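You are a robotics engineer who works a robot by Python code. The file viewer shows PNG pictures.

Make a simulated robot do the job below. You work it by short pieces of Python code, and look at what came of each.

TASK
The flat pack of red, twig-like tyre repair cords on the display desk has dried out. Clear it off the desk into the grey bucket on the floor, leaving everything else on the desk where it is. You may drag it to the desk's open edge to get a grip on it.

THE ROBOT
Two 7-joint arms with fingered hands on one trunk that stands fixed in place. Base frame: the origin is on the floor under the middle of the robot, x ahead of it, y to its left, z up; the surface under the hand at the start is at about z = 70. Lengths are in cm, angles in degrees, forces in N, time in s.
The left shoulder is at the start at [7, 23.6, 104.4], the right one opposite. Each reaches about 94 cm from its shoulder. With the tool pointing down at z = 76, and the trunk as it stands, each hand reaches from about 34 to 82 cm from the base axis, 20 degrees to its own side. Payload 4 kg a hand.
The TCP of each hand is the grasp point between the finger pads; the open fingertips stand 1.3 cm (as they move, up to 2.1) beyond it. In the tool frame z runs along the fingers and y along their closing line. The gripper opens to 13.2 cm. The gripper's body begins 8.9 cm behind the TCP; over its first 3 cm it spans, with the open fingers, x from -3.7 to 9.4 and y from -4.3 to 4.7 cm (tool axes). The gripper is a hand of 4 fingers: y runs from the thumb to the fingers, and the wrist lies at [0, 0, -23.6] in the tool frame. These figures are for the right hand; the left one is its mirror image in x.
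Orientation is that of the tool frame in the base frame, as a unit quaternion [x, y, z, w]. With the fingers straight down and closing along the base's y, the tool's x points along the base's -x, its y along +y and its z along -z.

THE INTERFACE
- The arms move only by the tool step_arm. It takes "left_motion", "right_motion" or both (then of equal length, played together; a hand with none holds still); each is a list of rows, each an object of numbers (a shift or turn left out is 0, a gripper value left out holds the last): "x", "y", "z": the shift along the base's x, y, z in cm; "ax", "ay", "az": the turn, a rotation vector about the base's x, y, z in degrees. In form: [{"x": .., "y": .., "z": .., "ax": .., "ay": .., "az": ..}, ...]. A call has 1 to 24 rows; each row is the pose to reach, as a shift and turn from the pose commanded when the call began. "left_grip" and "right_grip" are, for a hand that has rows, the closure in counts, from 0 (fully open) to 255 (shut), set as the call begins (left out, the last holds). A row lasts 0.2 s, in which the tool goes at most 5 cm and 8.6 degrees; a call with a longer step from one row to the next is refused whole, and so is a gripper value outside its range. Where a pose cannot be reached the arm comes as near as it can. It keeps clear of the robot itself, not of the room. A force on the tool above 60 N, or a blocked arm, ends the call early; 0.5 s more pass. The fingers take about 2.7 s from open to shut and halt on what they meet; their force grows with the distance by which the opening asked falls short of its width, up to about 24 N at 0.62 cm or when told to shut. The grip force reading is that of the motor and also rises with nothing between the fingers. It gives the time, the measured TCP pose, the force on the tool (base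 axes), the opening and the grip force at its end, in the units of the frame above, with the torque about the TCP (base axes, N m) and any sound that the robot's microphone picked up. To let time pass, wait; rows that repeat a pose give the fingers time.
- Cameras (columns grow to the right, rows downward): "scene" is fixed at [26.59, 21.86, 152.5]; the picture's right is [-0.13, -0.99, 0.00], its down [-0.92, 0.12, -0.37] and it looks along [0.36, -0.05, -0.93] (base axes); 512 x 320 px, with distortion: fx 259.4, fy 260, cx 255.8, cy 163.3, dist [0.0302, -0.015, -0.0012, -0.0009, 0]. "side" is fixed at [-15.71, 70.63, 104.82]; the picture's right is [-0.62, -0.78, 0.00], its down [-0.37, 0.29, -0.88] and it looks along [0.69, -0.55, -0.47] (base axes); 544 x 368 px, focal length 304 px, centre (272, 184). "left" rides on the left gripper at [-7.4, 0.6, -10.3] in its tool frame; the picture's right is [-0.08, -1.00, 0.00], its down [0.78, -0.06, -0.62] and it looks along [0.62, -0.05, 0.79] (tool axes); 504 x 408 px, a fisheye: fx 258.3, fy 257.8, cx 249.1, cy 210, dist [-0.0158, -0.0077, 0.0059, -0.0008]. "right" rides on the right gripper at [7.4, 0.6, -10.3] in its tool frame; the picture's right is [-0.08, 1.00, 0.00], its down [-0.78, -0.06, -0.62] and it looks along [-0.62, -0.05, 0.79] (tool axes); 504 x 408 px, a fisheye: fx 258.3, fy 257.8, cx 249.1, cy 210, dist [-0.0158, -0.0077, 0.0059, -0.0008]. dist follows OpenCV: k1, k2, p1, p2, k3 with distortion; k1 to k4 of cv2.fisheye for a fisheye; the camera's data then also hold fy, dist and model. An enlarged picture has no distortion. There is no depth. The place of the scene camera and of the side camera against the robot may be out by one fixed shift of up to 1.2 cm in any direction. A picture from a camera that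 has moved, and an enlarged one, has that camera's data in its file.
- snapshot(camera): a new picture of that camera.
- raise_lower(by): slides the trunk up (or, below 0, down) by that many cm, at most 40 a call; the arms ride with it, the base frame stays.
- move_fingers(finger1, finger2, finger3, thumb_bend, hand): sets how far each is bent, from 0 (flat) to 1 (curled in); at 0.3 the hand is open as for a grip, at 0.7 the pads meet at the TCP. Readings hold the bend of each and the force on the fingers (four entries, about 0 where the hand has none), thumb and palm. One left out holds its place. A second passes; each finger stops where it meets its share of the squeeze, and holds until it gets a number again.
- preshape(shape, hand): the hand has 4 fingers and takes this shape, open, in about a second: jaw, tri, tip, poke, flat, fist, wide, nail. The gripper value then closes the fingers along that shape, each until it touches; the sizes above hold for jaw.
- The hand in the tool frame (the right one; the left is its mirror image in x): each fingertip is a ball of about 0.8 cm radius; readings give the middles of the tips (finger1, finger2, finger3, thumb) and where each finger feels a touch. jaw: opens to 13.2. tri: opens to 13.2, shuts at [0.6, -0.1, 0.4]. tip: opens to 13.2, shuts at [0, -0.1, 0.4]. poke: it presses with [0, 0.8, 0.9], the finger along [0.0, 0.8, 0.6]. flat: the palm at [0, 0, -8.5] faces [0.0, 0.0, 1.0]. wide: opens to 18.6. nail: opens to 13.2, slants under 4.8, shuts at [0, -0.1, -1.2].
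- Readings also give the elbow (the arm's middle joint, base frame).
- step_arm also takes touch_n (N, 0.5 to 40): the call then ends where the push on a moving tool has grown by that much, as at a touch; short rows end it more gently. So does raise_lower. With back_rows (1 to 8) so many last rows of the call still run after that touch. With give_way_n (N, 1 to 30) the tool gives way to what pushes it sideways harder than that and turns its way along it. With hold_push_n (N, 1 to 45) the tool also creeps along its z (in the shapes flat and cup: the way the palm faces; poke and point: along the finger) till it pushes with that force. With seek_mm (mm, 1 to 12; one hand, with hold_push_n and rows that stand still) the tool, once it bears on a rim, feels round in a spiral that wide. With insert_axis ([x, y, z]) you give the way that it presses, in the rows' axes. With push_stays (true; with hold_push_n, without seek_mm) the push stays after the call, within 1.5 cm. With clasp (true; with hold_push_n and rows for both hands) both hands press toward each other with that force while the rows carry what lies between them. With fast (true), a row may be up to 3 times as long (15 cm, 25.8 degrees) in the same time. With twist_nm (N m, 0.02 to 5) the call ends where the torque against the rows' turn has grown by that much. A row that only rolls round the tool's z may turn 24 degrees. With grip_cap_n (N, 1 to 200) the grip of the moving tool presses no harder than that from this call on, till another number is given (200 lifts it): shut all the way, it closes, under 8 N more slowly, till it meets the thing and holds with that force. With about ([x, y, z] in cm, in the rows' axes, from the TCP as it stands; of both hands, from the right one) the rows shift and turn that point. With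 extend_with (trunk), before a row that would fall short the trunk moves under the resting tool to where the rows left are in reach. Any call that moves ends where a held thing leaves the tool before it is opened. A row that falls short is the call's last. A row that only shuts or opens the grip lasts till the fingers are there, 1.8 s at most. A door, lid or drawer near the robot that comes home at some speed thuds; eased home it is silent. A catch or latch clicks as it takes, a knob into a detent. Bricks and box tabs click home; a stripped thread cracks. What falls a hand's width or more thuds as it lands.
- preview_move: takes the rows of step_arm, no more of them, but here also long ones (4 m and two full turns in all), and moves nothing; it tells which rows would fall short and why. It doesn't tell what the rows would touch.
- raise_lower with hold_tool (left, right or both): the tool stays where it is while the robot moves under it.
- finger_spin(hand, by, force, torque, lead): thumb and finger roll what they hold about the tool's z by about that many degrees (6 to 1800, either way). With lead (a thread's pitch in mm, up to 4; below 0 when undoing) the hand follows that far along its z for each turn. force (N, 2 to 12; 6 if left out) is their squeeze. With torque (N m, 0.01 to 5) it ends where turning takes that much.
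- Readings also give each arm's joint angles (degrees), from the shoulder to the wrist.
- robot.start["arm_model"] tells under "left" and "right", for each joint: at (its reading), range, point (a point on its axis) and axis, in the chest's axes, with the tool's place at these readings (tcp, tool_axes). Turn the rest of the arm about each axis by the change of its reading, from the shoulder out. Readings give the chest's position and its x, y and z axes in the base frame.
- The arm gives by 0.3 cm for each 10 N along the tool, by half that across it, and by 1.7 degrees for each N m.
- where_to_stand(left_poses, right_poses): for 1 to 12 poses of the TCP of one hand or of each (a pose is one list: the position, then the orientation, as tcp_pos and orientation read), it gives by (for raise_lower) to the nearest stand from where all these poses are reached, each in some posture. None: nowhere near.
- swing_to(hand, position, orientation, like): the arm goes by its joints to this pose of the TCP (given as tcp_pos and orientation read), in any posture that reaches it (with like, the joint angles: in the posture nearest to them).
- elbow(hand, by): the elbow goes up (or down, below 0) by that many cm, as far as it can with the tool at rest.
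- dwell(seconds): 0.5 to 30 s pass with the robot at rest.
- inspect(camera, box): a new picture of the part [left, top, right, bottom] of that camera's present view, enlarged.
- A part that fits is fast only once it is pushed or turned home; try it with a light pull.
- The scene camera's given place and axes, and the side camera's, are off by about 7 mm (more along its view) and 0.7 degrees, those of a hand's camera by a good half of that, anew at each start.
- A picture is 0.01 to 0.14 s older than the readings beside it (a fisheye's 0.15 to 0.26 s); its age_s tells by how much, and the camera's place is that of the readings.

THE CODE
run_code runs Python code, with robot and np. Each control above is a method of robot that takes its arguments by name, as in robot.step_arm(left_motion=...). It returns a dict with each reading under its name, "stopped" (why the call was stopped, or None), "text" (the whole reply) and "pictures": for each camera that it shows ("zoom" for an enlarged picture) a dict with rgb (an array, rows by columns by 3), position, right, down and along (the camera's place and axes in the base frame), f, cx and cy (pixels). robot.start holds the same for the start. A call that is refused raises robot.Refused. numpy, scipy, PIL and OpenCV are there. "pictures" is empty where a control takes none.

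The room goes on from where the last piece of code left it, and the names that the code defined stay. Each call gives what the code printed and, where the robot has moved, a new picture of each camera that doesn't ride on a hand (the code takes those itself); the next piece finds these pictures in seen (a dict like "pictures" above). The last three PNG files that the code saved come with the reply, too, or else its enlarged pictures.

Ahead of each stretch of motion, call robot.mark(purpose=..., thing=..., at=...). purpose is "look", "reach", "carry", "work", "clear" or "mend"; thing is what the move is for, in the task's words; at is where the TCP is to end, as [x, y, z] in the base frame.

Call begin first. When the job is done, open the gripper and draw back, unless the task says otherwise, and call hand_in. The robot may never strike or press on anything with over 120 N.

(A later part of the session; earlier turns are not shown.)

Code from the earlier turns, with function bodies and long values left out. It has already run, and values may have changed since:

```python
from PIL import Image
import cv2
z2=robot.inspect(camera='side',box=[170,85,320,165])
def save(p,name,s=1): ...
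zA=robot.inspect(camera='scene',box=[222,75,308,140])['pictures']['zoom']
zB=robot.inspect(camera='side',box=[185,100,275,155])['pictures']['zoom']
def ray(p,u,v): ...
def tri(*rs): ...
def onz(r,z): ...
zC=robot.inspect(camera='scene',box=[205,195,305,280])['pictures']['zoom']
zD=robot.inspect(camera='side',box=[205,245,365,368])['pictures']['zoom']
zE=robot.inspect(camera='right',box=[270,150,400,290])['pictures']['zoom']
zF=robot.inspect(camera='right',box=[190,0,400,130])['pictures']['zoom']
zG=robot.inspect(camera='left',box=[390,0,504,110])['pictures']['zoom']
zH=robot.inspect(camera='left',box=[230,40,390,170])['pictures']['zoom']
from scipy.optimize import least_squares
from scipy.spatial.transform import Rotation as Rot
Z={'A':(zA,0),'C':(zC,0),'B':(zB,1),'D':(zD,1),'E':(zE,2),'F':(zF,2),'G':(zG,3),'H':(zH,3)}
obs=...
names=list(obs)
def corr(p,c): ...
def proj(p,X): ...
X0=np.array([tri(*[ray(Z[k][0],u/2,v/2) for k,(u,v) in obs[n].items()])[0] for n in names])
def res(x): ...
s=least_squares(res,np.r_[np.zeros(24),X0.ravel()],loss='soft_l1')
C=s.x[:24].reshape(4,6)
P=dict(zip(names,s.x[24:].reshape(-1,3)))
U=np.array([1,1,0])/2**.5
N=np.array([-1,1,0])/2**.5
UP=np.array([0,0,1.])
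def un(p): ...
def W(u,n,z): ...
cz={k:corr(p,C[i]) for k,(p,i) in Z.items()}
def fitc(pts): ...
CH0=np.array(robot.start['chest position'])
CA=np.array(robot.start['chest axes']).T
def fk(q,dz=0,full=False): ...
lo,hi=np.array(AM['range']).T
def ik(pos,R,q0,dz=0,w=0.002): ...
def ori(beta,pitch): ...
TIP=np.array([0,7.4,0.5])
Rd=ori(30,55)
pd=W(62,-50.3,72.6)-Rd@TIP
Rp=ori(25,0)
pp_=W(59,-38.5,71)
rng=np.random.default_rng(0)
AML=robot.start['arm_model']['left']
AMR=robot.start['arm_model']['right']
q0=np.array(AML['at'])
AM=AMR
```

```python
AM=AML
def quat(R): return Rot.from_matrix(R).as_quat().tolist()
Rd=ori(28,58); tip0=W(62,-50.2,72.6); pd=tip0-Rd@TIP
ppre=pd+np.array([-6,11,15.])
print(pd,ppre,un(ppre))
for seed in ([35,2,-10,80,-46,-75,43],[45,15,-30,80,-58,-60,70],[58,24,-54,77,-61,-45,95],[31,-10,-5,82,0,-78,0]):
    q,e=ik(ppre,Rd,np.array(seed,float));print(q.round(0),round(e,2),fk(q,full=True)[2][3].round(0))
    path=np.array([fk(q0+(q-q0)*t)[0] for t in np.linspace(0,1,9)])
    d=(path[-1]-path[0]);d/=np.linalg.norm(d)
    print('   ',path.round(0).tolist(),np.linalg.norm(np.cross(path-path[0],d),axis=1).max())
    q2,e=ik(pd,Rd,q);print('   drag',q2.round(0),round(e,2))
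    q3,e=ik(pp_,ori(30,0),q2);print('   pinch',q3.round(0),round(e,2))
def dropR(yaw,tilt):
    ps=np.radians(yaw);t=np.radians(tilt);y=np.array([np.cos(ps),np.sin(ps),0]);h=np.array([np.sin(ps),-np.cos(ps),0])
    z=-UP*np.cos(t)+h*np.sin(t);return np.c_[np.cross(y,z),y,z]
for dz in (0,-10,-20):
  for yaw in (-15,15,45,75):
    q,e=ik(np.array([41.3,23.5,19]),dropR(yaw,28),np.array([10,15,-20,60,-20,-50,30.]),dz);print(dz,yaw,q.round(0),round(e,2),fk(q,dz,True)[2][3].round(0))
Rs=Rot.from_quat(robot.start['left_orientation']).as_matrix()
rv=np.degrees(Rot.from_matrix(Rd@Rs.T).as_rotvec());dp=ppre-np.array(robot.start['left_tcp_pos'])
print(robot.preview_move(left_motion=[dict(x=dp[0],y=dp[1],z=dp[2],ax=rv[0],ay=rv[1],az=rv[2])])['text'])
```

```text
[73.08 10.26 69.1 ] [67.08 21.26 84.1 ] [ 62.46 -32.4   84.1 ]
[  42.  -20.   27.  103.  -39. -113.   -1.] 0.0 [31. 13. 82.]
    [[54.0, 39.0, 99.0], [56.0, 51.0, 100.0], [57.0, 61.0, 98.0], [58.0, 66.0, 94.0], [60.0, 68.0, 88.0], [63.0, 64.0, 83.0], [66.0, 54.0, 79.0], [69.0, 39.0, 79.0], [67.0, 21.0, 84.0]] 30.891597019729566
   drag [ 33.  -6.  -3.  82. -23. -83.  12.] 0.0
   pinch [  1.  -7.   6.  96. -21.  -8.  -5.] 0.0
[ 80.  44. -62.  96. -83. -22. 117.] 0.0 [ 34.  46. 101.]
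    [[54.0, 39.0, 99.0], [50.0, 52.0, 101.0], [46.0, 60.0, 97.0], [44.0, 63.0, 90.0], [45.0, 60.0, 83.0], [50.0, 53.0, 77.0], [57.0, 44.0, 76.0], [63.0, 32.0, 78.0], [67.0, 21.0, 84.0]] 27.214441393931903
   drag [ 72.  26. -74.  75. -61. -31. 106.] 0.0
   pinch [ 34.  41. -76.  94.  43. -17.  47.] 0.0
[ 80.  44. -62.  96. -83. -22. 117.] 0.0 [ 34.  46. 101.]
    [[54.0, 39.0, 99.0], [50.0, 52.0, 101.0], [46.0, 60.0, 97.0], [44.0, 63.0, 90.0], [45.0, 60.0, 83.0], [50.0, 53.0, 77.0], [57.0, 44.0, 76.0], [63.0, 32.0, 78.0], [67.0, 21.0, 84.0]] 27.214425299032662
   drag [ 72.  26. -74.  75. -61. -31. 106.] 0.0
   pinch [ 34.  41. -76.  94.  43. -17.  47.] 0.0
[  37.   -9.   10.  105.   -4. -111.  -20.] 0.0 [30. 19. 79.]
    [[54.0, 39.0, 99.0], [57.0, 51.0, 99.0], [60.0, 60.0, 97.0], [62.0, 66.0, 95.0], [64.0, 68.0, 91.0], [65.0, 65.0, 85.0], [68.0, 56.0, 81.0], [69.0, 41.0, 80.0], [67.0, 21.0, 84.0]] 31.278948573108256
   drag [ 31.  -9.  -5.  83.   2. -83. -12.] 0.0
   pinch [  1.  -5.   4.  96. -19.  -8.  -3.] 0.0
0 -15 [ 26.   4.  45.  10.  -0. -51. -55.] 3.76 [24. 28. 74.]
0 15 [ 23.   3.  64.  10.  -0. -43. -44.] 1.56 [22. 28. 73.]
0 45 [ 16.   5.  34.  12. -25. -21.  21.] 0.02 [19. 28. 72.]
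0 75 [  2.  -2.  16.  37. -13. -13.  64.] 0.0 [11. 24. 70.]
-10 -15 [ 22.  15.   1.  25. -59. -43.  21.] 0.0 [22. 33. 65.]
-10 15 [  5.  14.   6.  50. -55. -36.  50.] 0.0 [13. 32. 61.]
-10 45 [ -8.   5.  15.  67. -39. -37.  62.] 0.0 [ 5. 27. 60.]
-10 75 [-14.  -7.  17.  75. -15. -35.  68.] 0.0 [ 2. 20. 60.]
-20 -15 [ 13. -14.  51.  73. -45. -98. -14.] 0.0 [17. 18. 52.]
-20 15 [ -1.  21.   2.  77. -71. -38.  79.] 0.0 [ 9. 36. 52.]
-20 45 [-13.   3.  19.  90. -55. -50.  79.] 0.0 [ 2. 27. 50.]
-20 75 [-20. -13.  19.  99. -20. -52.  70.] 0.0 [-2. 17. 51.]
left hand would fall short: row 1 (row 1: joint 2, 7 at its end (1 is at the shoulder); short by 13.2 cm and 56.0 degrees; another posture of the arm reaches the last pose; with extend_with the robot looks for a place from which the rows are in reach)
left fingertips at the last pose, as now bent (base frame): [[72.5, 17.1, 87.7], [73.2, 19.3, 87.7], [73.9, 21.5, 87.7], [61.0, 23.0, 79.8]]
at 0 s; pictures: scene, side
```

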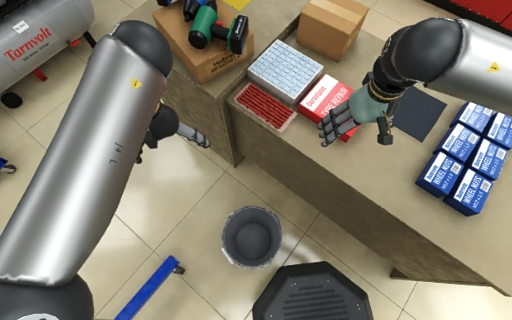

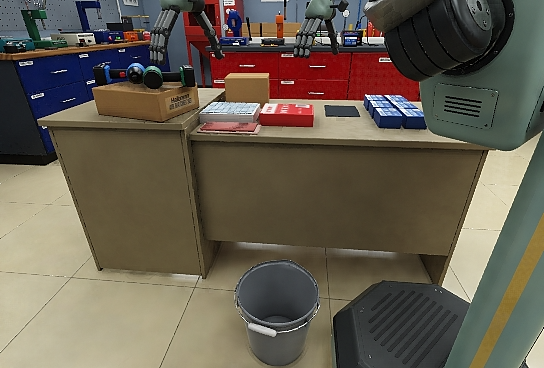

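```python
for pp0,be,pi in (((66,22,80),28,42),((65,26,80),20,40),((64,30,80),15,35),((68,22,79),25,45)):
  for seed in ([30,10,-10,95,-35,-70,25],[35,25,-25,95,-50,-50,50]):
    q,e=ik(np.array(pp0,float),ori(be,pi),np.array(seed,float));print(pp0,be,pi,q.round(0),round(e,2),fk(q,full=True)[2][3].round(0),un(np.array(pp0,float)))
    path=np.array([fk(q0+(q-q0)*t)[0] for t in np.linspace(0,1,9)])
    d=(path[-1]-path[0]);d/=np.linalg.norm(d)
    print('   ',path.round(0).tolist(),np.linalg.norm(np.cross(path-path[0],d),axis=1).max())
```

```text
(66, 22, 80) 28 42 [ 25. -22.  21. 115.  -1. -92. -37.] 0.01 [23. 12. 76.] [ 62.23 -31.11  80.  ]
    [[54.0, 39.0, 99.0], [57.0, 49.0, 97.0], [60.0, 56.0, 95.0], [62.0, 60.0, 92.0], [64.0, 61.0, 88.0], [65.0, 59.0, 84.0], [66.0, 52.0, 80.0], [67.0, 39.0, 77.0], [66.0, 22.0, 80.0]] 27.314084186795004
(66, 22, 80) 28 42 [ 37.  37. -16. 109. -78. -47.  93.] 0.0 [26. 44. 83.] [ 62.23 -31.11  80.  ]
    [[54.0, 39.0, 99.0], [52.0, 49.0, 98.0], [49.0, 57.0, 94.0], [48.0, 60.0, 88.0], [49.0, 59.0, 81.0], [52.0, 54.0, 76.0], [57.0, 45.0, 73.0], [62.0, 34.0, 75.0], [66.0, 22.0, 80.0]] 27.26655161197436
(65, 26, 80) 20 40 [ 29.  33.   1. 107. -83. -39.  76.] 0.0 [24. 43. 81.] [ 64.35 -27.58  80.  ]
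    [[54.0, 39.0, 99.0], [52.0, 48.0, 98.0], [50.0, 55.0, 95.0], [49.0, 58.0, 89.0], [49.0, 57.0, 83.0], [52.0, 53.0, 78.0], [56.0, 46.0, 76.0], [61.0, 37.0, 76.0], [65.0, 26.0, 80.0]] 24.641713404273606
(65, 26, 80) 20 40 [ 30.  43.  -9. 109. -73. -33.  79.] 0.0 [23. 47. 84.] [ 64.35 -27.58  80.  ]
    [[54.0, 39.0, 99.0], [52.0, 48.0, 98.0], [50.0, 54.0, 95.0], [49.0, 58.0, 90.0], [50.0, 57.0, 84.0], [52.0, 53.0, 79.0], [56.0, 46.0, 76.0], [61.0, 37.0, 76.0], [65.0, 26.0, 80.0]] 24.084927020874613
(64, 30, 80) 15 35 [ 22.  34.  12. 105. -81. -29.  62.] 0.0 [21. 43. 79.] [ 66.47 -24.04  80.  ]
    [[54.0, 39.0, 99.0], [53.0, 47.0, 99.0], [51.0, 53.0, 95.0], [50.0, 56.0, 91.0], [50.0, 56.0, 86.0], [52.0, 53.0, 81.0], [56.0, 47.0, 78.0], [60.0, 39.0, 78.0], [64.0, 30.0, 80.0]] 21.796325459296387
(64, 30, 80) 15 35 [ 21.  45.   2. 107. -69. -22.  67.] 0.0 [19. 48. 83.] [ 66.47 -24.04  80.  ]
    [[54.0, 39.0, 99.0], [53.0, 47.0, 98.0], [51.0, 52.0, 95.0], [51.0, 55.0, 91.0], [51.0, 55.0, 86.0], [53.0, 52.0, 81.0], [56.0, 47.0, 79.0], [60.0, 39.0, 78.0], [64.0, 30.0, 80.0]] 20.984823887865655
(68, 22, 79) 25 45 [ 30. -22.  27. 108. -15. -94. -30.] 0.01 [26. 12. 78.] [ 63.64 -32.53  79.  ]
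    [[54.0, 39.0, 99.0], [57.0, 49.0, 98.0], [59.0, 57.0, 96.0], [61.0, 62.0, 93.0], [63.0, 64.0, 89.0], [65.0, 62.0, 84.0], [67.0, 54.0, 79.0], [69.0, 40.0, 76.0], [68.0, 22.0, 79.0]] 29.430756530851006
(68, 22, 79) 25 45 [ 40.  35. -17. 102. -79. -44.  87.] 0.0 [28. 43. 84.] [ 63.64 -32.53  79.  ]
    [[54.0, 39.0, 99.0], [52.0, 50.0, 99.0], [49.0, 58.0, 95.0], [48.0, 61.0, 89.0], [49.0, 60.0, 82.0], [52.0, 55.0, 76.0], [58.0, 46.0, 73.0], [63.0, 35.0, 74.0], [68.0, 22.0, 79.0]] 28.050859500040207
at 0 s; pictures: none, as the robot has not moved
```

```python
ppre=np.array([64,29,81.]);Rpre=ori(22,33)
ql,e=ik(ppre,Rpre,np.array([20,35,0,105,-60,-40,55.]));print(ql.round(0),e)
robot.mark(purpose='reach',thing='pack of tyre repair cords',at=pd.round(1).tolist())
try:
    r=robot.swing_to(hand='left',position=ppre.tolist(),orientation=quat(Rpre),like=ql.round(1).tolist());print(r['text'])
except robot.Refused as ex: print('refused',ex)
```

```text
[ 19.  39.   6. 113. -70. -33.  70.] 0.0003825778254393917
time: 5.7
left_tcp_pos: [64.07, 29.08, 80.95]
left_orientation: [0.733, 0.485, 0.264, 0.397]
left_ft_force: [-0.1, -0.7, 0.9]
left_wrist_torque: [0.0, 0.0, 0.0]
left_width: 13.18
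left_grip_force: 0.0
left_shape: jaw
left_bend: [0.3, 0.3, 0.3, 0.3]
left_finger forces: [0.0, 0.0, 0.0, 0.1, 0.0, 0.0]
left_fingertips: [[-2.36, 7.44, 0.45], [0.02, 7.41, 0.49], [2.33, 7.42, 0.53], [-0.01, -7.58, 0.38]]
left_joint angles: [18.6, 46.5, 0.1, 114.3, -63.3, -29.6, 74.3]
left_elbow: [17.75, 48.88, 82.81]
right_tcp_pos: [54.65, -3.53, 97.83]
right_orientation: [0.0, 1.0, -0.001, -0.001]
right_ft_force: [0.4, -0.5, -0.2]
right_wrist_torque: [-0.04, -0.03, -0.01]
right_width: 13.18
right_grip_force: 0.0
right_shape: jaw
right_bend: [0.3, 0.3, 0.3, 0.3]
right_finger forces: [0.0, 0.1, 0.1, 0.1, 0.0, 0.0]
right_fingertips: [[2.3, 7.4, 0.54], [0.04, 7.37, 0.53], [-2.34, 7.37, 0.57], [-0.04, -7.49, 0.35]]
right_joint angles: [132.9, 6.4, -113.8, 77.8, -83.7, 45.1, 64.7]
right_elbow: [33.64, -24.35, 127.31]
trunk travel left (down, up): [-52.3, 41.7]
chest position: [0.37, 0.17, 104.41]
chest axes: [[1.0, 0.0, -0.0033], [0.0, 1.0, -0.0014], [0.0033, 0.0014, 1.0]]
at 6 s; pictures: scene, side
```

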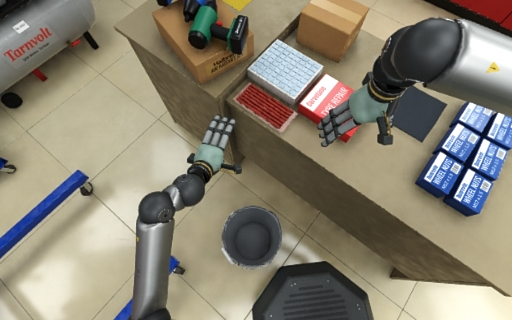

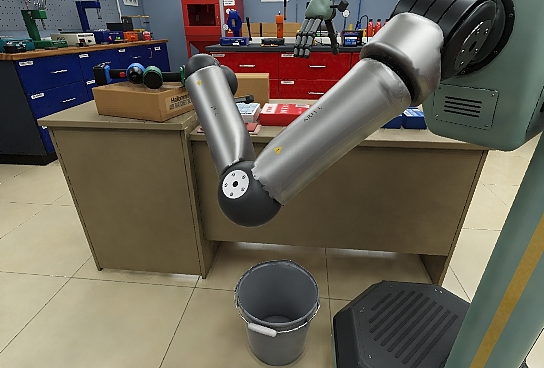

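```python
def cur(r): return np.array(r['left_tcp_pos']),Rot.from_quat(r['left_orientation']).as_matrix()
def rows_for(p0,R0,poses):
    out=[]
    for p,R in poses:
        rv=np.degrees(Rot.from_matrix(R@R0.T).as_rotvec());d=p-p0
        out.append(dict(x=float(d[0]),y=float(d[1]),z=float(d[2]),ax=float(rv[0]),ay=float(rv[1]),az=float(rv[2])))
    return out
def slerp(R0,R1,t): return Rot.from_rotvec(Rot.from_matrix(R1@R0.T).as_rotvec()*t).as_matrix()@R0
def hcorr(p,i,Rstart_q,Rnow):
    # carry the mount correction found at the start with the hand
    R0=Rot.from_quat(Rstart_q).as_matrix();M=Rnow@R0.T
    return corr(p,np.r_[M@C[i,:3],M@C[i,3:]])
p1,R1=cur(r)
sl=robot.snapshot(camera='left')['pictures']['left'];save(sl,'a.png',2)
def projf(p,X):
    d=np.array(X)-p['position'];c=np.array([d@p['right'],d@p['down'],d@p['along']])
    K=np.array([[p['f'],0,p['cx']],[0,p['fy'],p['cy']],[0,0,1]])
    return cv2.fisheye.projectPoints(c.reshape(1,1,3),np.zeros(3),np.zeros(3),K,np.array(p['dist']))[0][0,0]
uv=np.array([projf(sl,P[k]) for k in('NR','FR','FL','NL','desk','redTop')]);print(uv)
box=[int(uv[:,0].min()-15),int(uv[:,1].min()-15),int(uv[:,0].max()+15),int(uv[:,1].max()+15)]
zI=robot.inspect(camera='left',box=box)['pictures']['zoom']
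im=cv2.resize(zI['rgb'],None,fx=2,fy=2,interpolation=cv2.INTER_CUBIC)
cI=hcorr(zI,3,robot.start['left_orientation'],R1)
for k in names[:14]:
    q=proj(cI,P[k])*2;cv2.circle(im,(int(q[0]),int(q[1])),4,(0,255,0),1)
Image.fromarray(im).save('b.png')
```

```text
[[277.82 -32.9 ]
 [231.71 -45.08]
 [196.18  89.71]
 [223.43 128.6 ]
 [227.25 145.58]
 [194.42 -45.16]]
Traceback (most recent call last):
  File "code11", line 22, in <module>
    zI=robot.inspect(camera='left',box=box)['pictures']['zoom']
       ~~~~~~~~~~~~~^^^^^^^^^^^^^^^^^^^^^^^
Refused: -60 is not a number from 0 to 408
at 6 s; pictures: a.png
```

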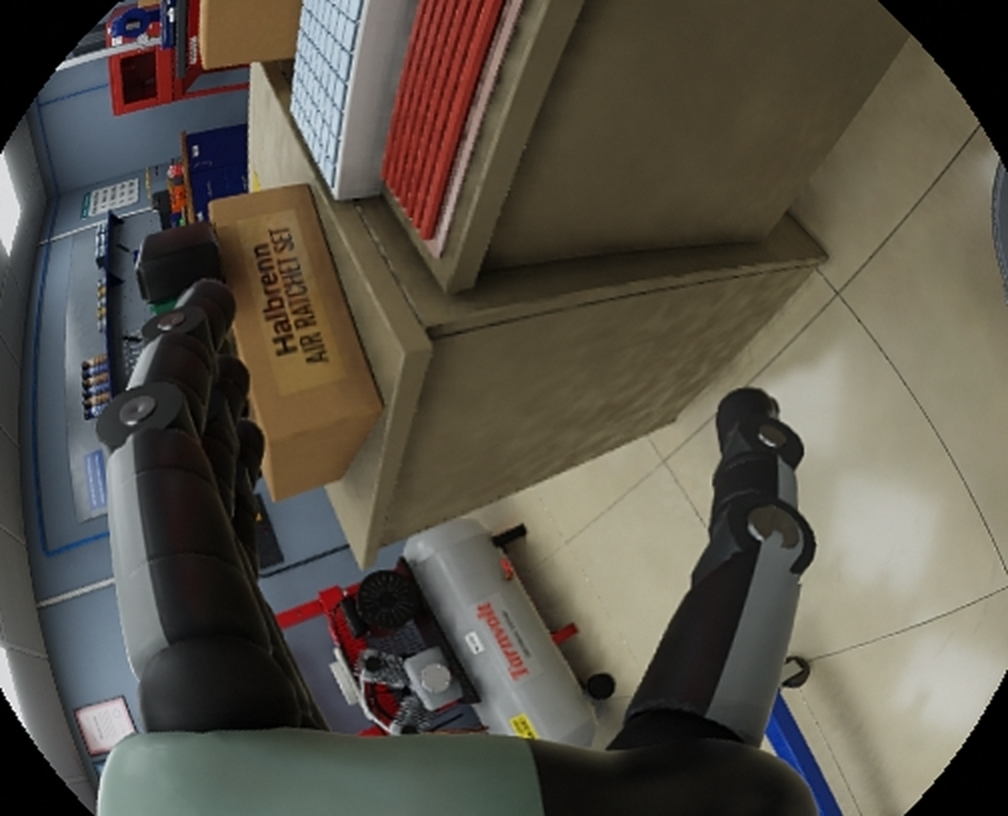

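```python
cs=hcorr(sl,3,robot.start['left_orientation'],R1)
print(np.array([projf(cs,P[k]) for k in('FL','NL','desk')])*2)
p1=ppre.copy();R1=Rpre.copy()
hover=pd+np.array([0,0,1.6])
ctrl=hover+W(0,5,8)
n=10
poses=[]
for i in range(1,n+1):
    s_=i/n;t=0.5*s_+0.5*(1-np.cos(np.pi*s_))/2
    poses.append(((1-t)**2*p1+2*t*(1-t)*ctrl+t*t*hover,slerp(R1,Rd,t)))
for p,R in poses: print(un(p+R@TIP),un(p+R@np.array([0,-7.6,0.4])),(p+R@np.array([-9.4,0,-10])))
rows=rows_for(p1,R1,poses)
print(robot.preview_move(left_motion=rows)['text'])
```

```text
[[390.18 178.21]
 [444.24 255.59]
 [451.83 289.43]]
[ 66.7 -30.8  86.5] [ 63.41 -22.86  74.21] [53.47 21.65 86.38]
[ 65.78 -33.31  85.83] [ 62.23 -24.99  73.86] [54.63 19.09 86.2 ]
[ 64.79 -36.2   84.88] [ 60.92 -27.43  73.34] [56.05 16.16 85.85]
[ 63.84 -39.21  83.63] [ 59.61 -29.96  72.61] [57.62 13.15 85.28]
[ 63.04 -42.1   82.11] [ 58.44 -32.36  71.66] [59.26 10.31 84.46]
[ 62.46 -44.65  80.38] [ 57.49 -34.46  70.56] [60.85  7.85 83.44]
[ 62.11 -46.74  78.58] [ 56.8  -36.17  69.36] [62.31  5.88 82.27]
[ 61.96 -48.34  76.85] [ 56.36 -37.46  68.18] [63.56  4.42 81.09]
[ 61.95 -49.47  75.35] [ 56.12 -38.35  67.14] [64.56  3.43 80.02]
[ 62.  -50.2  74.2] [ 56.   -38.92  66.34] [65.27  2.82 79.18]
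every row is in reach
left fingertips at the last pose, as now bent (base frame): [[78.7, 6.1, 74.2], [79.3, 8.3, 74.2], [80.0, 10.5, 74.2], [67.1, 12.1, 66.3]]
at 6 s; pictures: scene, side
```

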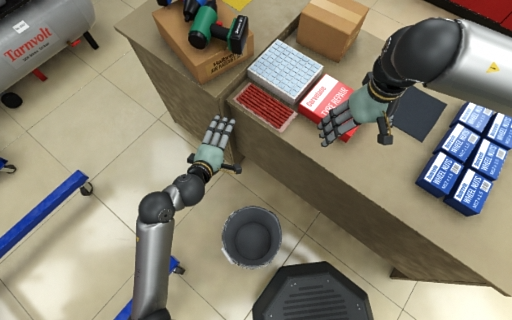

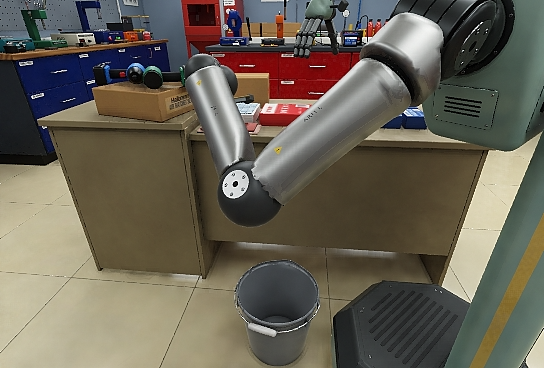

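```python
robot.mark(purpose='reach',thing='pack of tyre repair cords',at=pd.round(1).tolist())
r=robot.step_arm(left_motion=rows);print(r['text'])
pc,Rc=cur(r);print(un(pc+Rc@TIP))
sl=robot.snapshot(camera='left')['pictures']['left'];save(sl,'a.png',2)
zr=robot.inspect(camera='right',box=[240,120,420,300])['pictures']['zoom'];save(zr,'b.png',2)
zs=robot.inspect(camera='scene',box=[215,70,325,160])['pictures']['zoom'];save(zs,'c.png',2)
```

```text
time: 8.2
left_tcp_pos: [73.13, 10.15, 70.69]
left_orientation: [0.774, 0.57, 0.164, 0.222]
left_ft_force: [-0.1, -0.3, -0.6]
left_wrist_torque: [0.03, 0.0, -0.01]
left_width: 13.18
left_grip_force: 0.0
left_shape: jaw
left_bend: [0.3, 0.3, 0.3, 0.3]
left_finger forces: [0.1, 0.0, 0.0, 0.0, 0.0, 0.1]
left_fingertips: [[-2.36, 7.44, 0.45], [0.02, 7.41, 0.49], [2.33, 7.42, 0.53], [-0.01, -7.58, 0.38]]
left_joint angles: [54.9, 18.3, -38.5, 74.2, -73.1, -52.2, 89.6]
left_elbow: [35.7, 32.6, 87.2]
right_tcp_pos: [54.64, -3.59, 97.83]
right_orientation: [0.0, 1.0, -0.001, -0.001]
right_ft_force: [1.2, -0.6, -0.3]
right_wrist_torque: [-0.01, 0.01, 0.0]
right_width: 13.18
right_grip_force: 0.1
right_shape: jaw
right_bend: [0.3, 0.3, 0.3, 0.3]
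right_finger forces: [0.0, 0.0, 0.0, 0.0, 0.1, 0.1]
right_fingertips: [[2.3, 7.4, 0.54], [0.04, 7.37, 0.53], [-2.34, 7.37, 0.57], [-0.04, -7.49, 0.35]]
right_joint angles: [133.0, 6.4, -113.6, 78.1, -83.7, 45.0, 64.9]
right_elbow: [33.5, -24.38, 127.19]
left joints allow a turn about the tool's z of: [320.0, -220.0]
trunk travel left (down, up): [-52.3, 41.7]
chest position: [0.42, -0.05, 104.54]
chest axes: [[1.0, 0.0, -0.0042], [0.0, 1.0, -0.0005], [0.0042, 0.0005, 1.0]]
[ 61.93 -50.32  74.19]
at 8 s; pictures: scene, side, a.png, b.png, c.png
```

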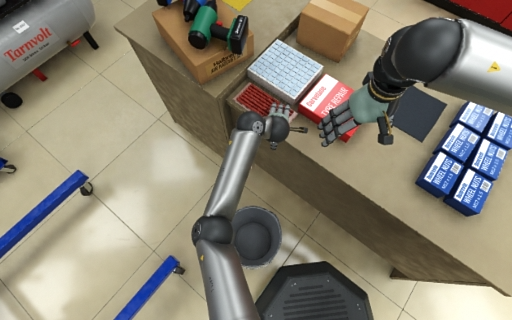

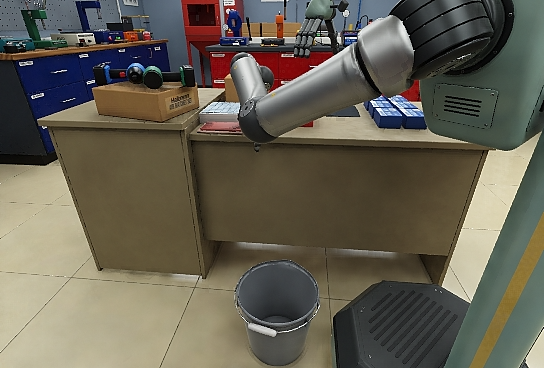

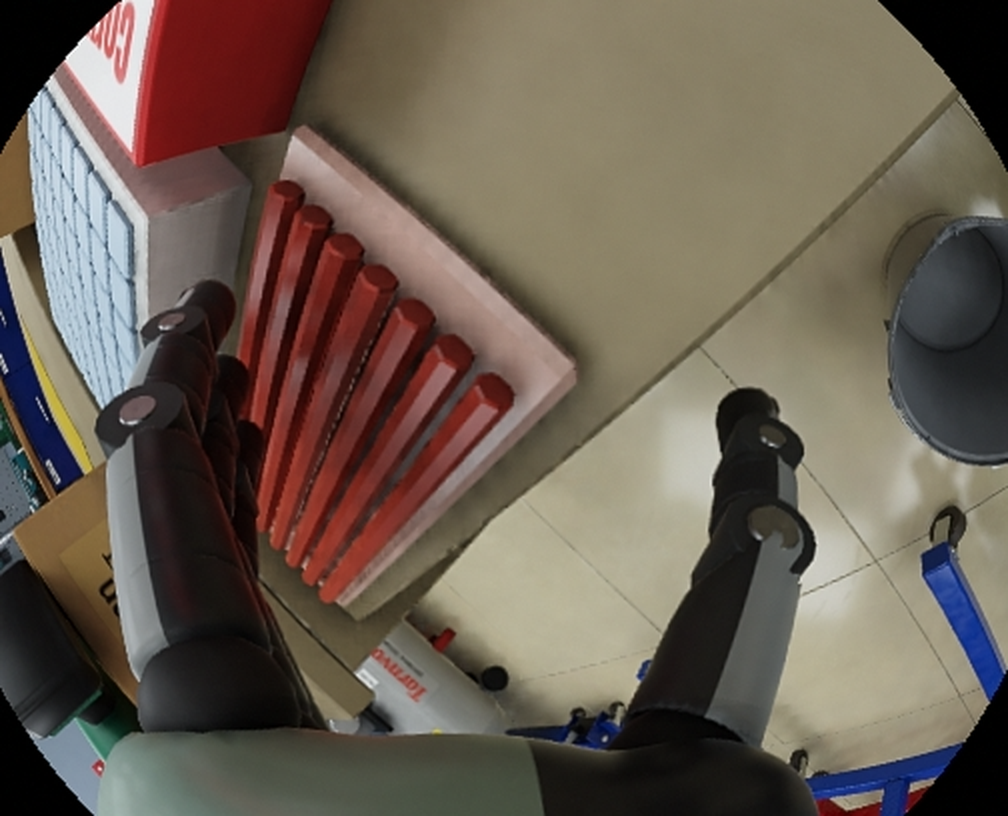

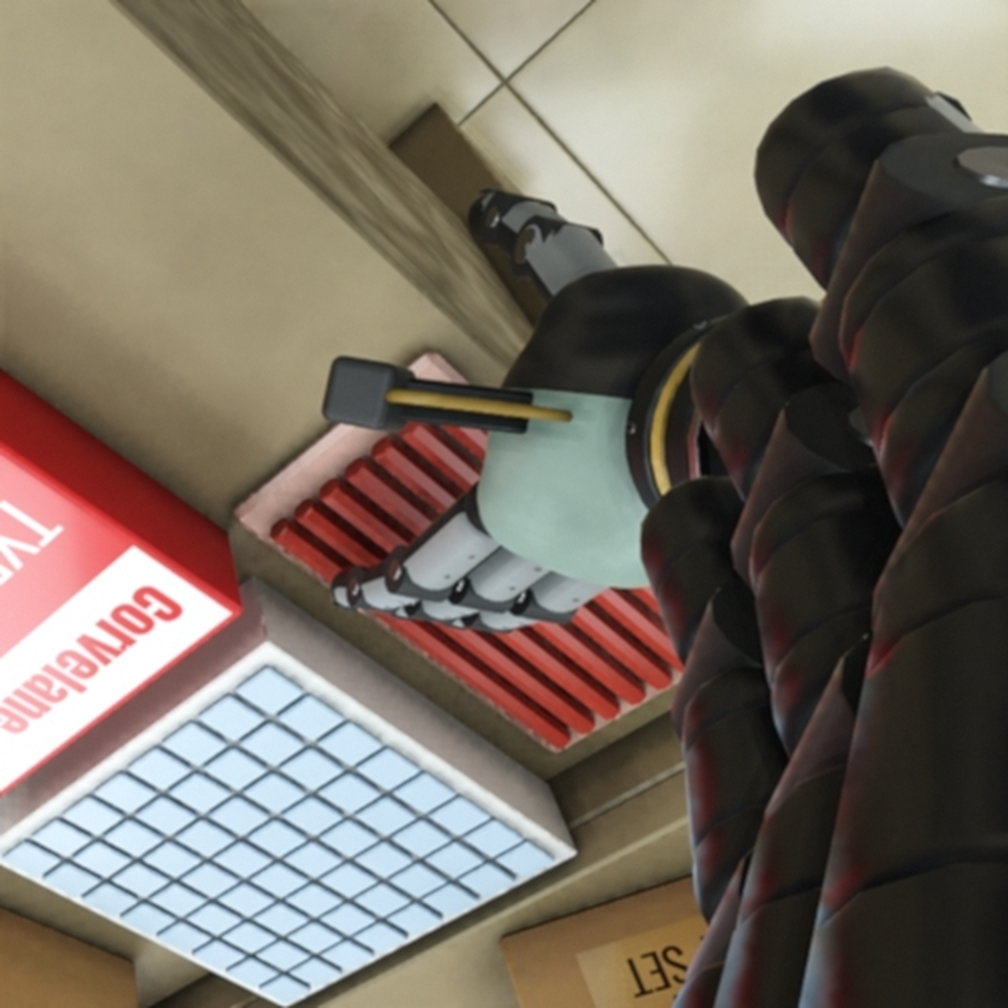

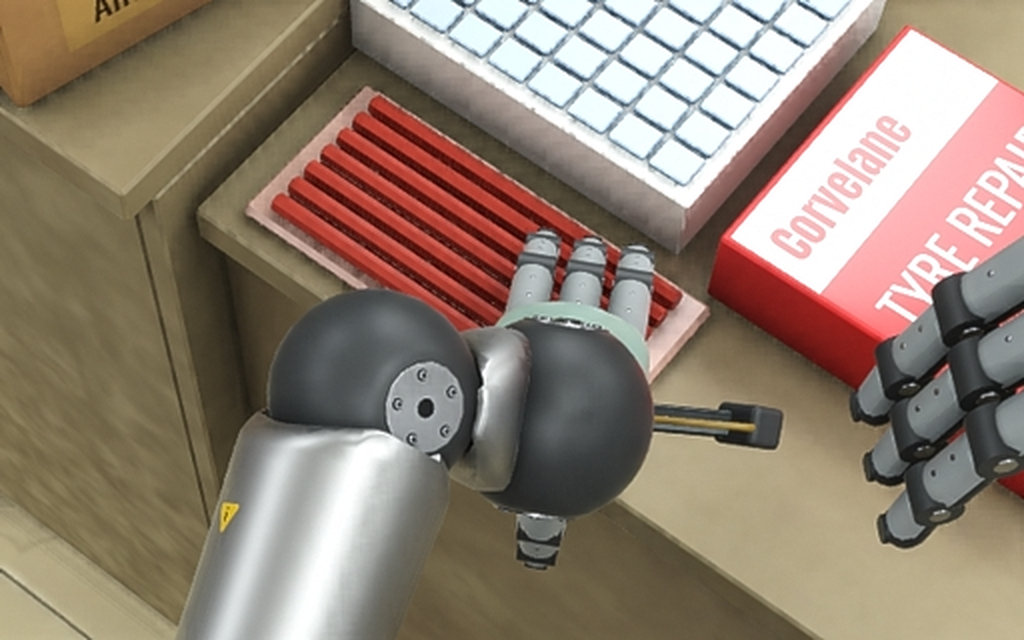

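```python
cs=hcorr(sl,3,robot.start['left_orientation'],Rc)
print(np.array([projf(cs,P[k]) for k in('NR','FR','NL','desk','redTop','trayTopR')])*2)
for k,(u,v),z in (('NR',(577,372),70.55),('FR',(302,126),70.55),('NL',(340,606),70.55),('e1',(700,345),70.1),('e2',(520,490),70.1),('e3',(880,165),70.1)):
    print(k,un(onz(ray(cs,u/2,v/2),z)))
r=robot.step_arm(left_motion=[dict(z=-0.5),dict(z=-0.9),dict(z=-1.2),dict(z=-1.45),dict(z=-1.7),dict(z=-1.9),dict(z=-2.1),dict(z=-2.3),dict(z=-2.5)],touch_n=2.0);print(r['text'])
pc,Rc=cur(r);print(un(pc+Rc@TIP))
sl=robot.snapshot(camera='left')['pictures']['left'];save(sl,'a.png',2)
```

```text
[[609.48 366.7 ]
 [315.75 112.49]
 [355.97 608.94]
 [368.92 625.94]
 [147.62 152.21]
 [154.58 207.2 ]]
NR [ 56.74 -43.35  70.55]
FR [ 56.71 -53.44  70.55]
NL [ 80.8  -43.58  70.55]
e1 [ 54.34 -41.92  70.1 ]
e2 [ 61.55 -42.12  70.1 ]
e3 [ 49.09 -42.03  70.1 ]
time: 10.2
left_tcp_pos: [73.19, 10.23, 68.9]
left_orientation: [0.774, 0.569, 0.165, 0.223]
left_ft_force: [-0.6, -0.6, 1.2]
left_wrist_torque: [-0.02, -0.12, -0.01]
left_width: 13.18
left_grip_force: 0.1
left_shape: jaw
left_bend: [0.29, 0.29, 0.29, 0.3]
left_finger forces: [0.4, 0.4, 0.4, 0.0, 0.1, 0.0]
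left_fingertips: [[-2.35, 7.59, 0.45], [0.04, 7.46, 0.48], [2.31, 7.52, 0.5], [-0.01, -7.58, 0.38]]
left_touch: [[-2.3, 7.11, 1.08], [-0.03, 7.1, 1.08], [2.32, 7.15, 1.16], -]
left_joint angles: [53.2, 18.9, -39.6, 74.1, -68.8, -51.6, 86.6]
left_elbow: [35.43, 33.02, 86.3]
right_tcp_pos: [54.63, -3.59, 97.83]
right_orientation: [0.0, 1.0, -0.001, -0.001]
right_ft_force: [0.6, -0.4, -0.1]
right_wrist_torque: [-0.01, 0.01, 0.02]
right_width: 13.18
right_grip_force: 0.1
right_shape: jaw
right_bend: [0.3, 0.3, 0.3, 0.3]
right_finger forces: [0.1, 0.1, 0.1, 0.1, 0.0, 0.0]
right_fingertips: [[2.3, 7.4, 0.54], [0.04, 7.37, 0.53], [-2.34, 7.37, 0.57], [-0.04, -7.49, 0.35]]
right_joint angles: [132.9, 6.4, -113.6, 78.0, -83.7, 45.0, 64.9]
right_elbow: [33.31, -24.49, 127.5]
left joints allow a turn about the tool's z of: [320.0, -210.0]
trunk travel left (down, up): [-52.4, 41.6]
chest position: [0.39, -0.05, 104.54]
chest axes: [[1.0, 0.0, -0.0039], [0.0, 1.0, -0.0005], [0.0039, 0.0005, 1.0]]
stopped in row 8 (left hand): the force on the tool changed by as much as was asked; the commanded pose now lies on the row's line, as far along as the tool got
[ 62.01 -50.3   72.42]
at 10 s; pictures: scene, side, a.png
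```

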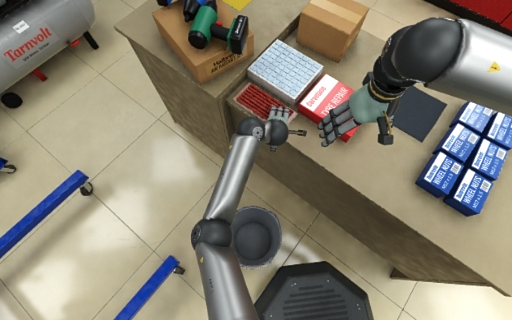

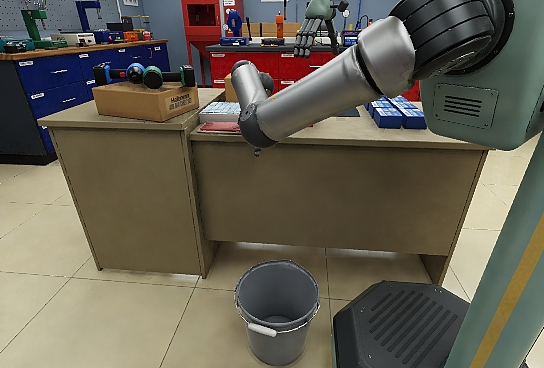

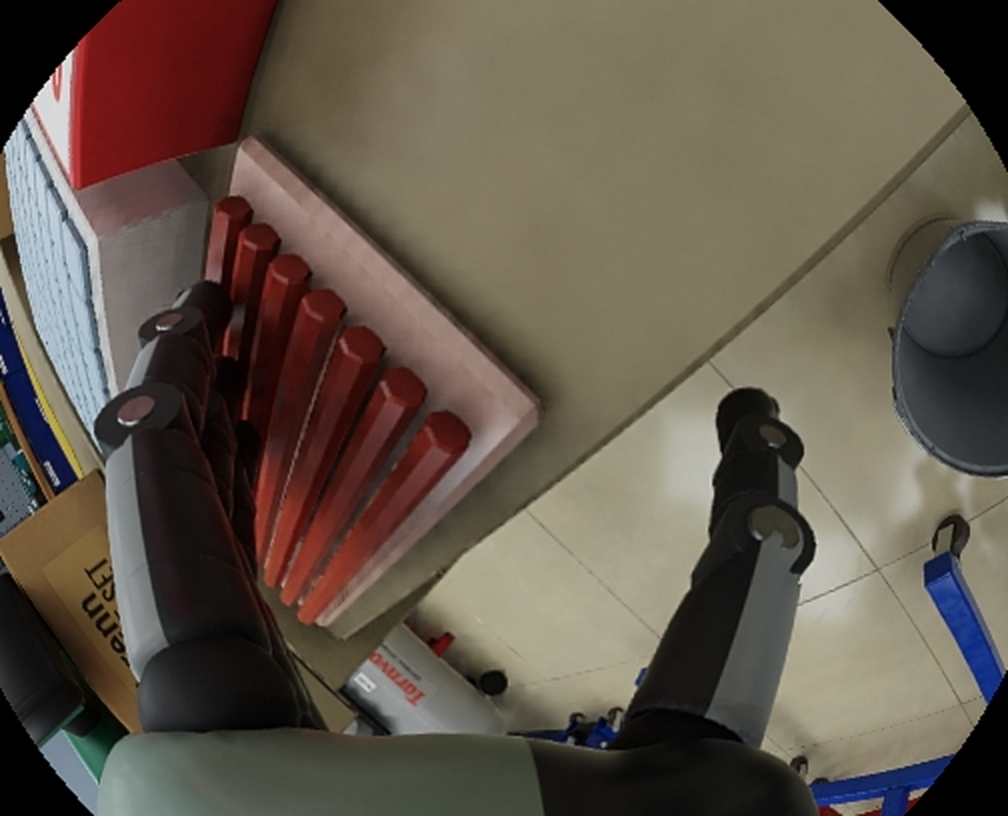

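```python
tipc=pc+Rc@TIP
poses=[(pc,Rc)]
n=13
for i in range(1,n+1):
    s_=i/n;t=0.5*s_+0.5*(1-np.cos(np.pi*s_))/2
    R=Rot.from_euler('z',-9*t,degrees=True).as_matrix()@Rc
    poses.append((tipc+W(-1.2,5.6,0)*t-R@TIP,R))
rows=rows_for(pc,Rc,poses)
robot.mark(purpose='work',thing='pack of tyre repair cords',at=poses[-1][0].round(1).tolist())
r=robot.step_arm(left_motion=rows,hold_push_n=3.0);print(r['text'])
pc,Rc=cur(r);print(un(pc+Rc@np.array(r['left_fingertips'][1])))
sl=robot.snapshot(camera='left')['pictures']['left'];save(sl,'a.png',2)
zr=robot.inspect(camera='right',box=[240,120,420,300])['pictures']['zoom'];save(zr,'b.png',2)
zs=robot.inspect(camera='scene',box=[215,70,325,160])['pictures']['zoom'];save(zs,'c.png',2)
```

```text
time: 13.5
left_tcp_pos: [69.42, 13.93, 68.75]
left_orientation: [0.812, 0.508, 0.153, 0.244]
left_ft_force: [3.0, -2.4, 10.5]
left_wrist_torque: [-0.23, -0.56, -0.03]
left_width: 13.18
left_grip_force: 0.1
left_shape: jaw
left_bend: [0.29, 0.29, 0.29, 0.29]
left_finger forces: [3.5, 3.5, 3.9, 0.1, 0.0, 0.1]
left_fingertips: [[-2.35, 7.59, 0.45], [0.04, 7.46, 0.48], [2.31, 7.52, 0.5], [0.07, -7.64, 0.34]]
left_touch: [[-2.25, 7.05, 0.92], [-0.04, 7.08, 1.01], [2.3, 7.06, 0.98], -]
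left_joint angles: [47.7, 27.5, -36.2, 84.5, -72.1, -44.0, 81.9]
left_elbow: [32.13, 37.62, 85.06]
right_tcp_pos: [54.6, -3.62, 97.85]
right_orientation: [0.0, 1.0, -0.001, -0.001]
right_ft_force: [0.6, 0.5, 0.5]
right_wrist_torque: [0.0, -0.01, -0.05]
right_width: 13.18
right_grip_force: 0.1
right_shape: jaw
right_bend: [0.3, 0.3, 0.3, 0.3]
right_finger forces: [0.1, 0.1, 0.0, 0.1, 0.0, 0.0]
right_fingertips: [[2.3, 7.4, 0.54], [0.04, 7.37, 0.53], [-2.34, 7.37, 0.57], [-0.04, -7.49, 0.35]]
right_joint angles: [132.9, 6.3, -113.7, 77.8, -83.7, 45.0, 64.8]
right_elbow: [33.31, -24.29, 127.37]
left joints allow a turn about the tool's z of: [300.0, -170.0]
trunk travel left (down, up): [-52.4, 41.6]
chest position: [0.35, -0.01, 104.33]
chest axes: [[1.0, -0.0001, -0.0029], [0.0001, 1.0, -0.0002], [0.0029, 0.0002, 1.0]]
[ 61.09 -45.36  72.46]
at 13 s; pictures: scene, side, a.png, b.png, c.png
```

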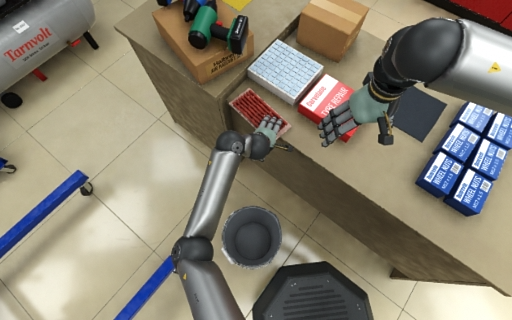

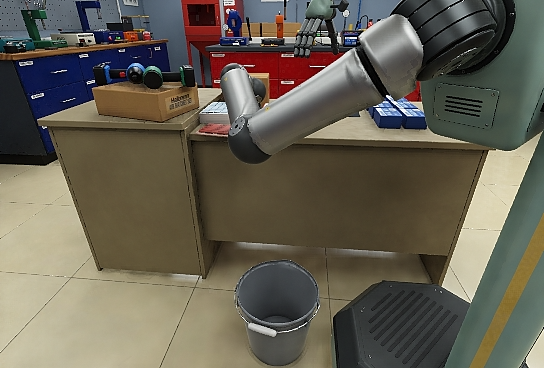

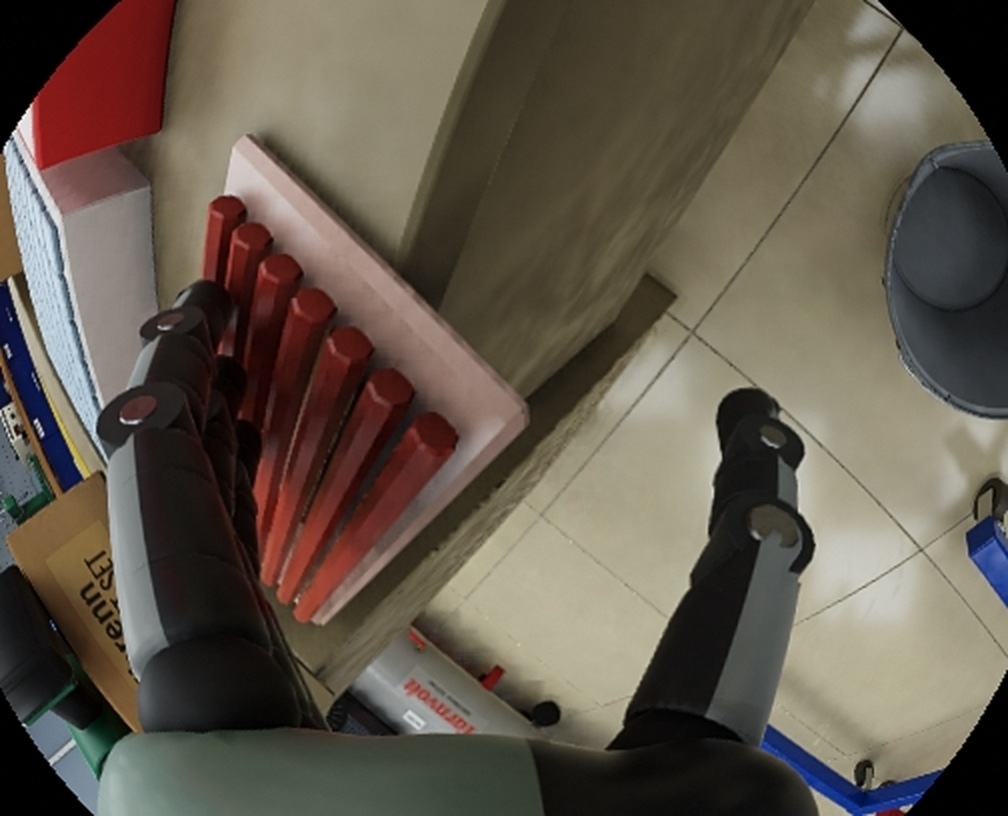

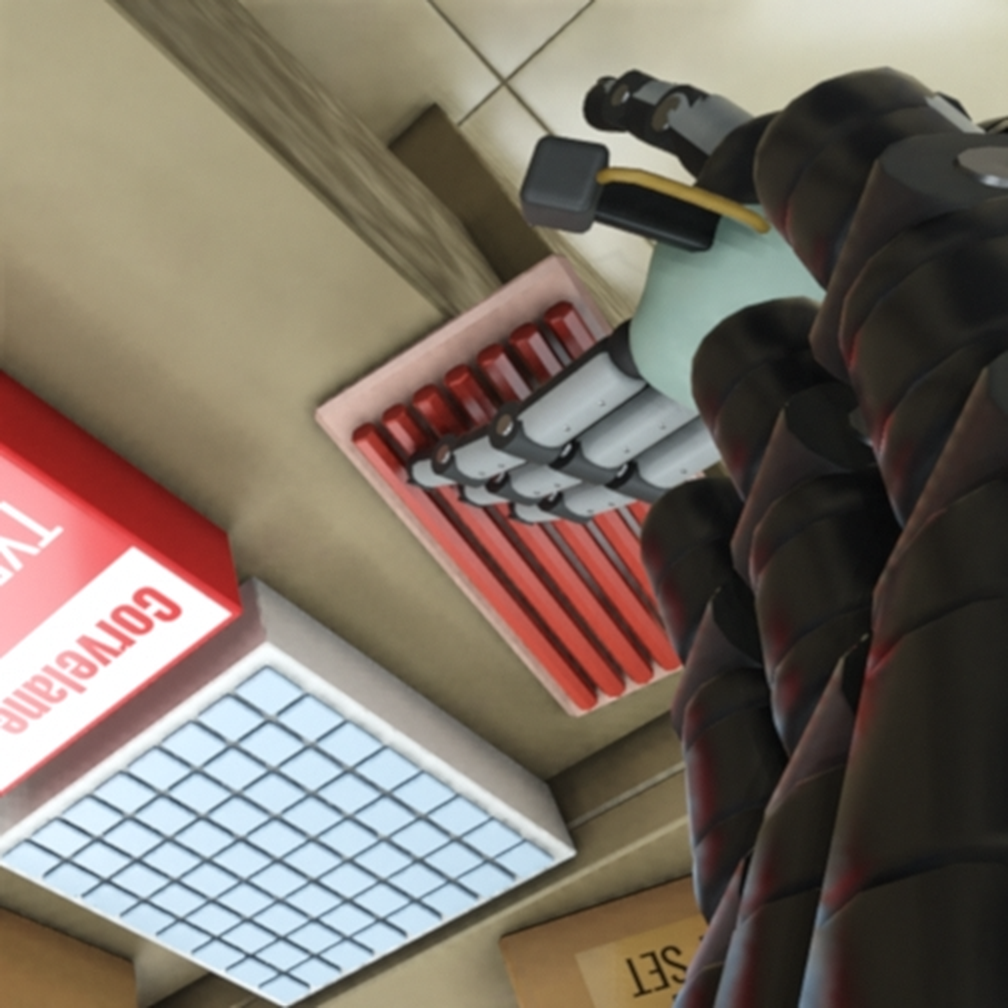

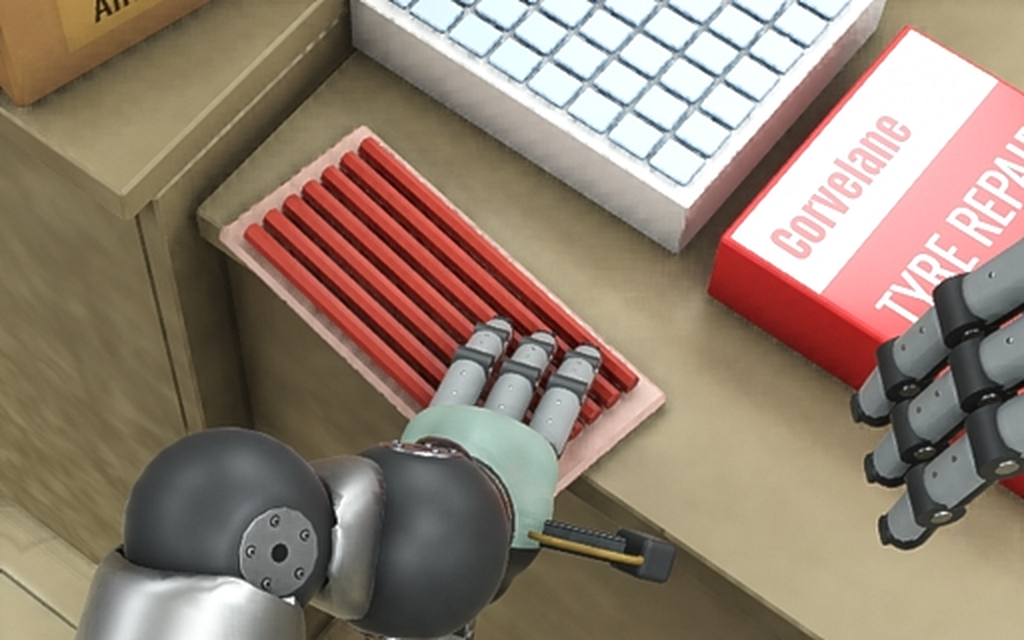

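```python
cS=corr(zs,C[0]);cR=corr(zr,C[2]);cs=hcorr(sl,3,robot.start['left_orientation'],Rc)
for k,uv in dict(NL=(219,234),FL=(363,125),FR=(666,399)).items(): print('scene',k,un(onz(ray(cS,uv[0]/2,uv[1]/2),70.6)))
print('scene desk',un(onz(ray(cS,197/2,214/2),70.1)),un(onz(ray(cS,690/2,555/2),70.1)))
for k,uv in dict(NR=(561,256),FL=(575,716),FR=(316,412)).items(): print('right',k,un(onz(ray(cR,uv[0]/2,uv[1]/2),70.6)))
print('right desk',un(onz(ray(cR,445/2,316/2),70.1)))
for k,uv,z in (('NR',(528,410),70.55),('FR',(246,135),70.55),('edge',(398,262),70.1),('edge',(450,80),70.1),('edgeB',(442,300),67.8)): print('left',k,un(onz(ray(cs,uv[0]/2,uv[1]/2),z)))
```

```text
scene NL [ 78.85 -40.81  70.6 ]
scene FL [ 77.34 -50.91  70.6 ]
scene FR [ 54.74 -47.29  70.6 ]
scene desk [ 80.86 -41.27  70.1 ] [ 48.85 -41.19  70.1 ]
right NR [ 56.4 -37.4  70.6]
right FL [ 77.35 -50.84  70.6 ]
right FR [ 54.82 -47.33  70.6 ]
right desk [ 55.55 -41.59  70.1 ]
left NR [ 56.92 -37.97  70.55]
left FR [ 55.47 -47.83  70.55]
left edge [ 56.34 -42.12  70.1 ]
left edge [ 52.25 -42.31  70.1 ]
left edgeB [ 58.32 -42.03  67.8 ]
at 13 s; pictures: none, as the robot has not moved
```

```python
tipc=pc+Rc@TIP
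poses=[]
for t in (0.15,0.38,0.62,0.85,1.0):
    R=Rot.from_euler('z',-8*t,degrees=True).as_matrix()@Rc
    poses.append((tipc+W(-0.6,1.9,0.1)*t-R@TIP,R))
rows=rows_for(pc,Rc,poses)
robot.mark(purpose='work',thing='pack of tyre repair cords',at=poses[-1][0].round(1).tolist())
r=robot.step_arm(left_motion=rows);print(r['text'])
pc,Rc=cur(r);print(un(pc+Rc@np.array(r['left_fingertips'][1])))
sl=robot.snapshot(camera='left')['pictures']['left'];save(sl,'a.png',2)
zr=robot.inspect(camera='right',box=[240,120,420,300])['pictures']['zoom'];save(zr,'b.png',2)
zs=robot.inspect(camera='scene',box=[215,70,325,160])['pictures']['zoom'];save(zs,'c.png',2)
```

```text
time: 15.0
left_tcp_pos: [67.98, 15.66, 68.8]
left_orientation: [0.843, 0.454, 0.136, 0.254]
left_ft_force: [3.4, -1.6, 9.8]
left_wrist_torque: [-0.3, -0.5, 0.03]
left_width: 13.18
left_grip_force: 0.1
left_shape: jaw
left_bend: [0.3, 0.3, 0.3, 0.3]
left_finger forces: [3.0, 3.1, 4.6, 0.0, 0.1, 0.0]
left_fingertips: [[-2.33, 7.42, 0.48], [0.01, 7.46, 0.45], [2.26, 7.28, 0.53], [0.0, -7.61, 0.4]]
left_touch: [[-2.31, 7.05, 1.14], [-0.01, 6.97, 1.12], [2.31, 7.02, 0.99], -]
left_joint angles: [47.3, 32.0, -36.2, 86.3, -73.1, -36.3, 76.1]
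left_elbow: [31.12, 40.56, 85.41]
right_tcp_pos: [54.6, -3.61, 97.86]
right_orientation: [0.0, 1.0, -0.001, -0.001]
right_ft_force: [0.0, -0.6, 0.1]
right_wrist_torque: [-0.01, 0.03, 0.01]
right_width: 13.18
right_grip_force: 0.0
right_shape: jaw
right_bend: [0.3, 0.3, 0.3, 0.3]
right_finger forces: [0.0, 0.0, 0.0, 0.1, 0.1, 0.0]
right_fingertips: [[2.3, 7.4, 0.54], [0.04, 7.37, 0.53], [-2.34, 7.37, 0.57], [-0.04, -7.49, 0.35]]
right_joint angles: [132.9, 6.3, -113.7, 77.8, -83.7, 45.1, 64.7]
right_elbow: [33.31, -24.29, 127.37]
left joints allow a turn about the tool's z of: [270.0, -100.0]
trunk travel left (down, up): [-52.4, 41.6]
chest position: [0.35, 0.01, 104.29]
chest axes: [[1.0, -0.0001, -0.003], [0.0001, 1.0, -0.0004], [0.003, 0.0004, 1.0]]
[ 60.46 -43.33  72.54]
at 15 s; pictures: scene, side, a.png, b.png, c.png
```

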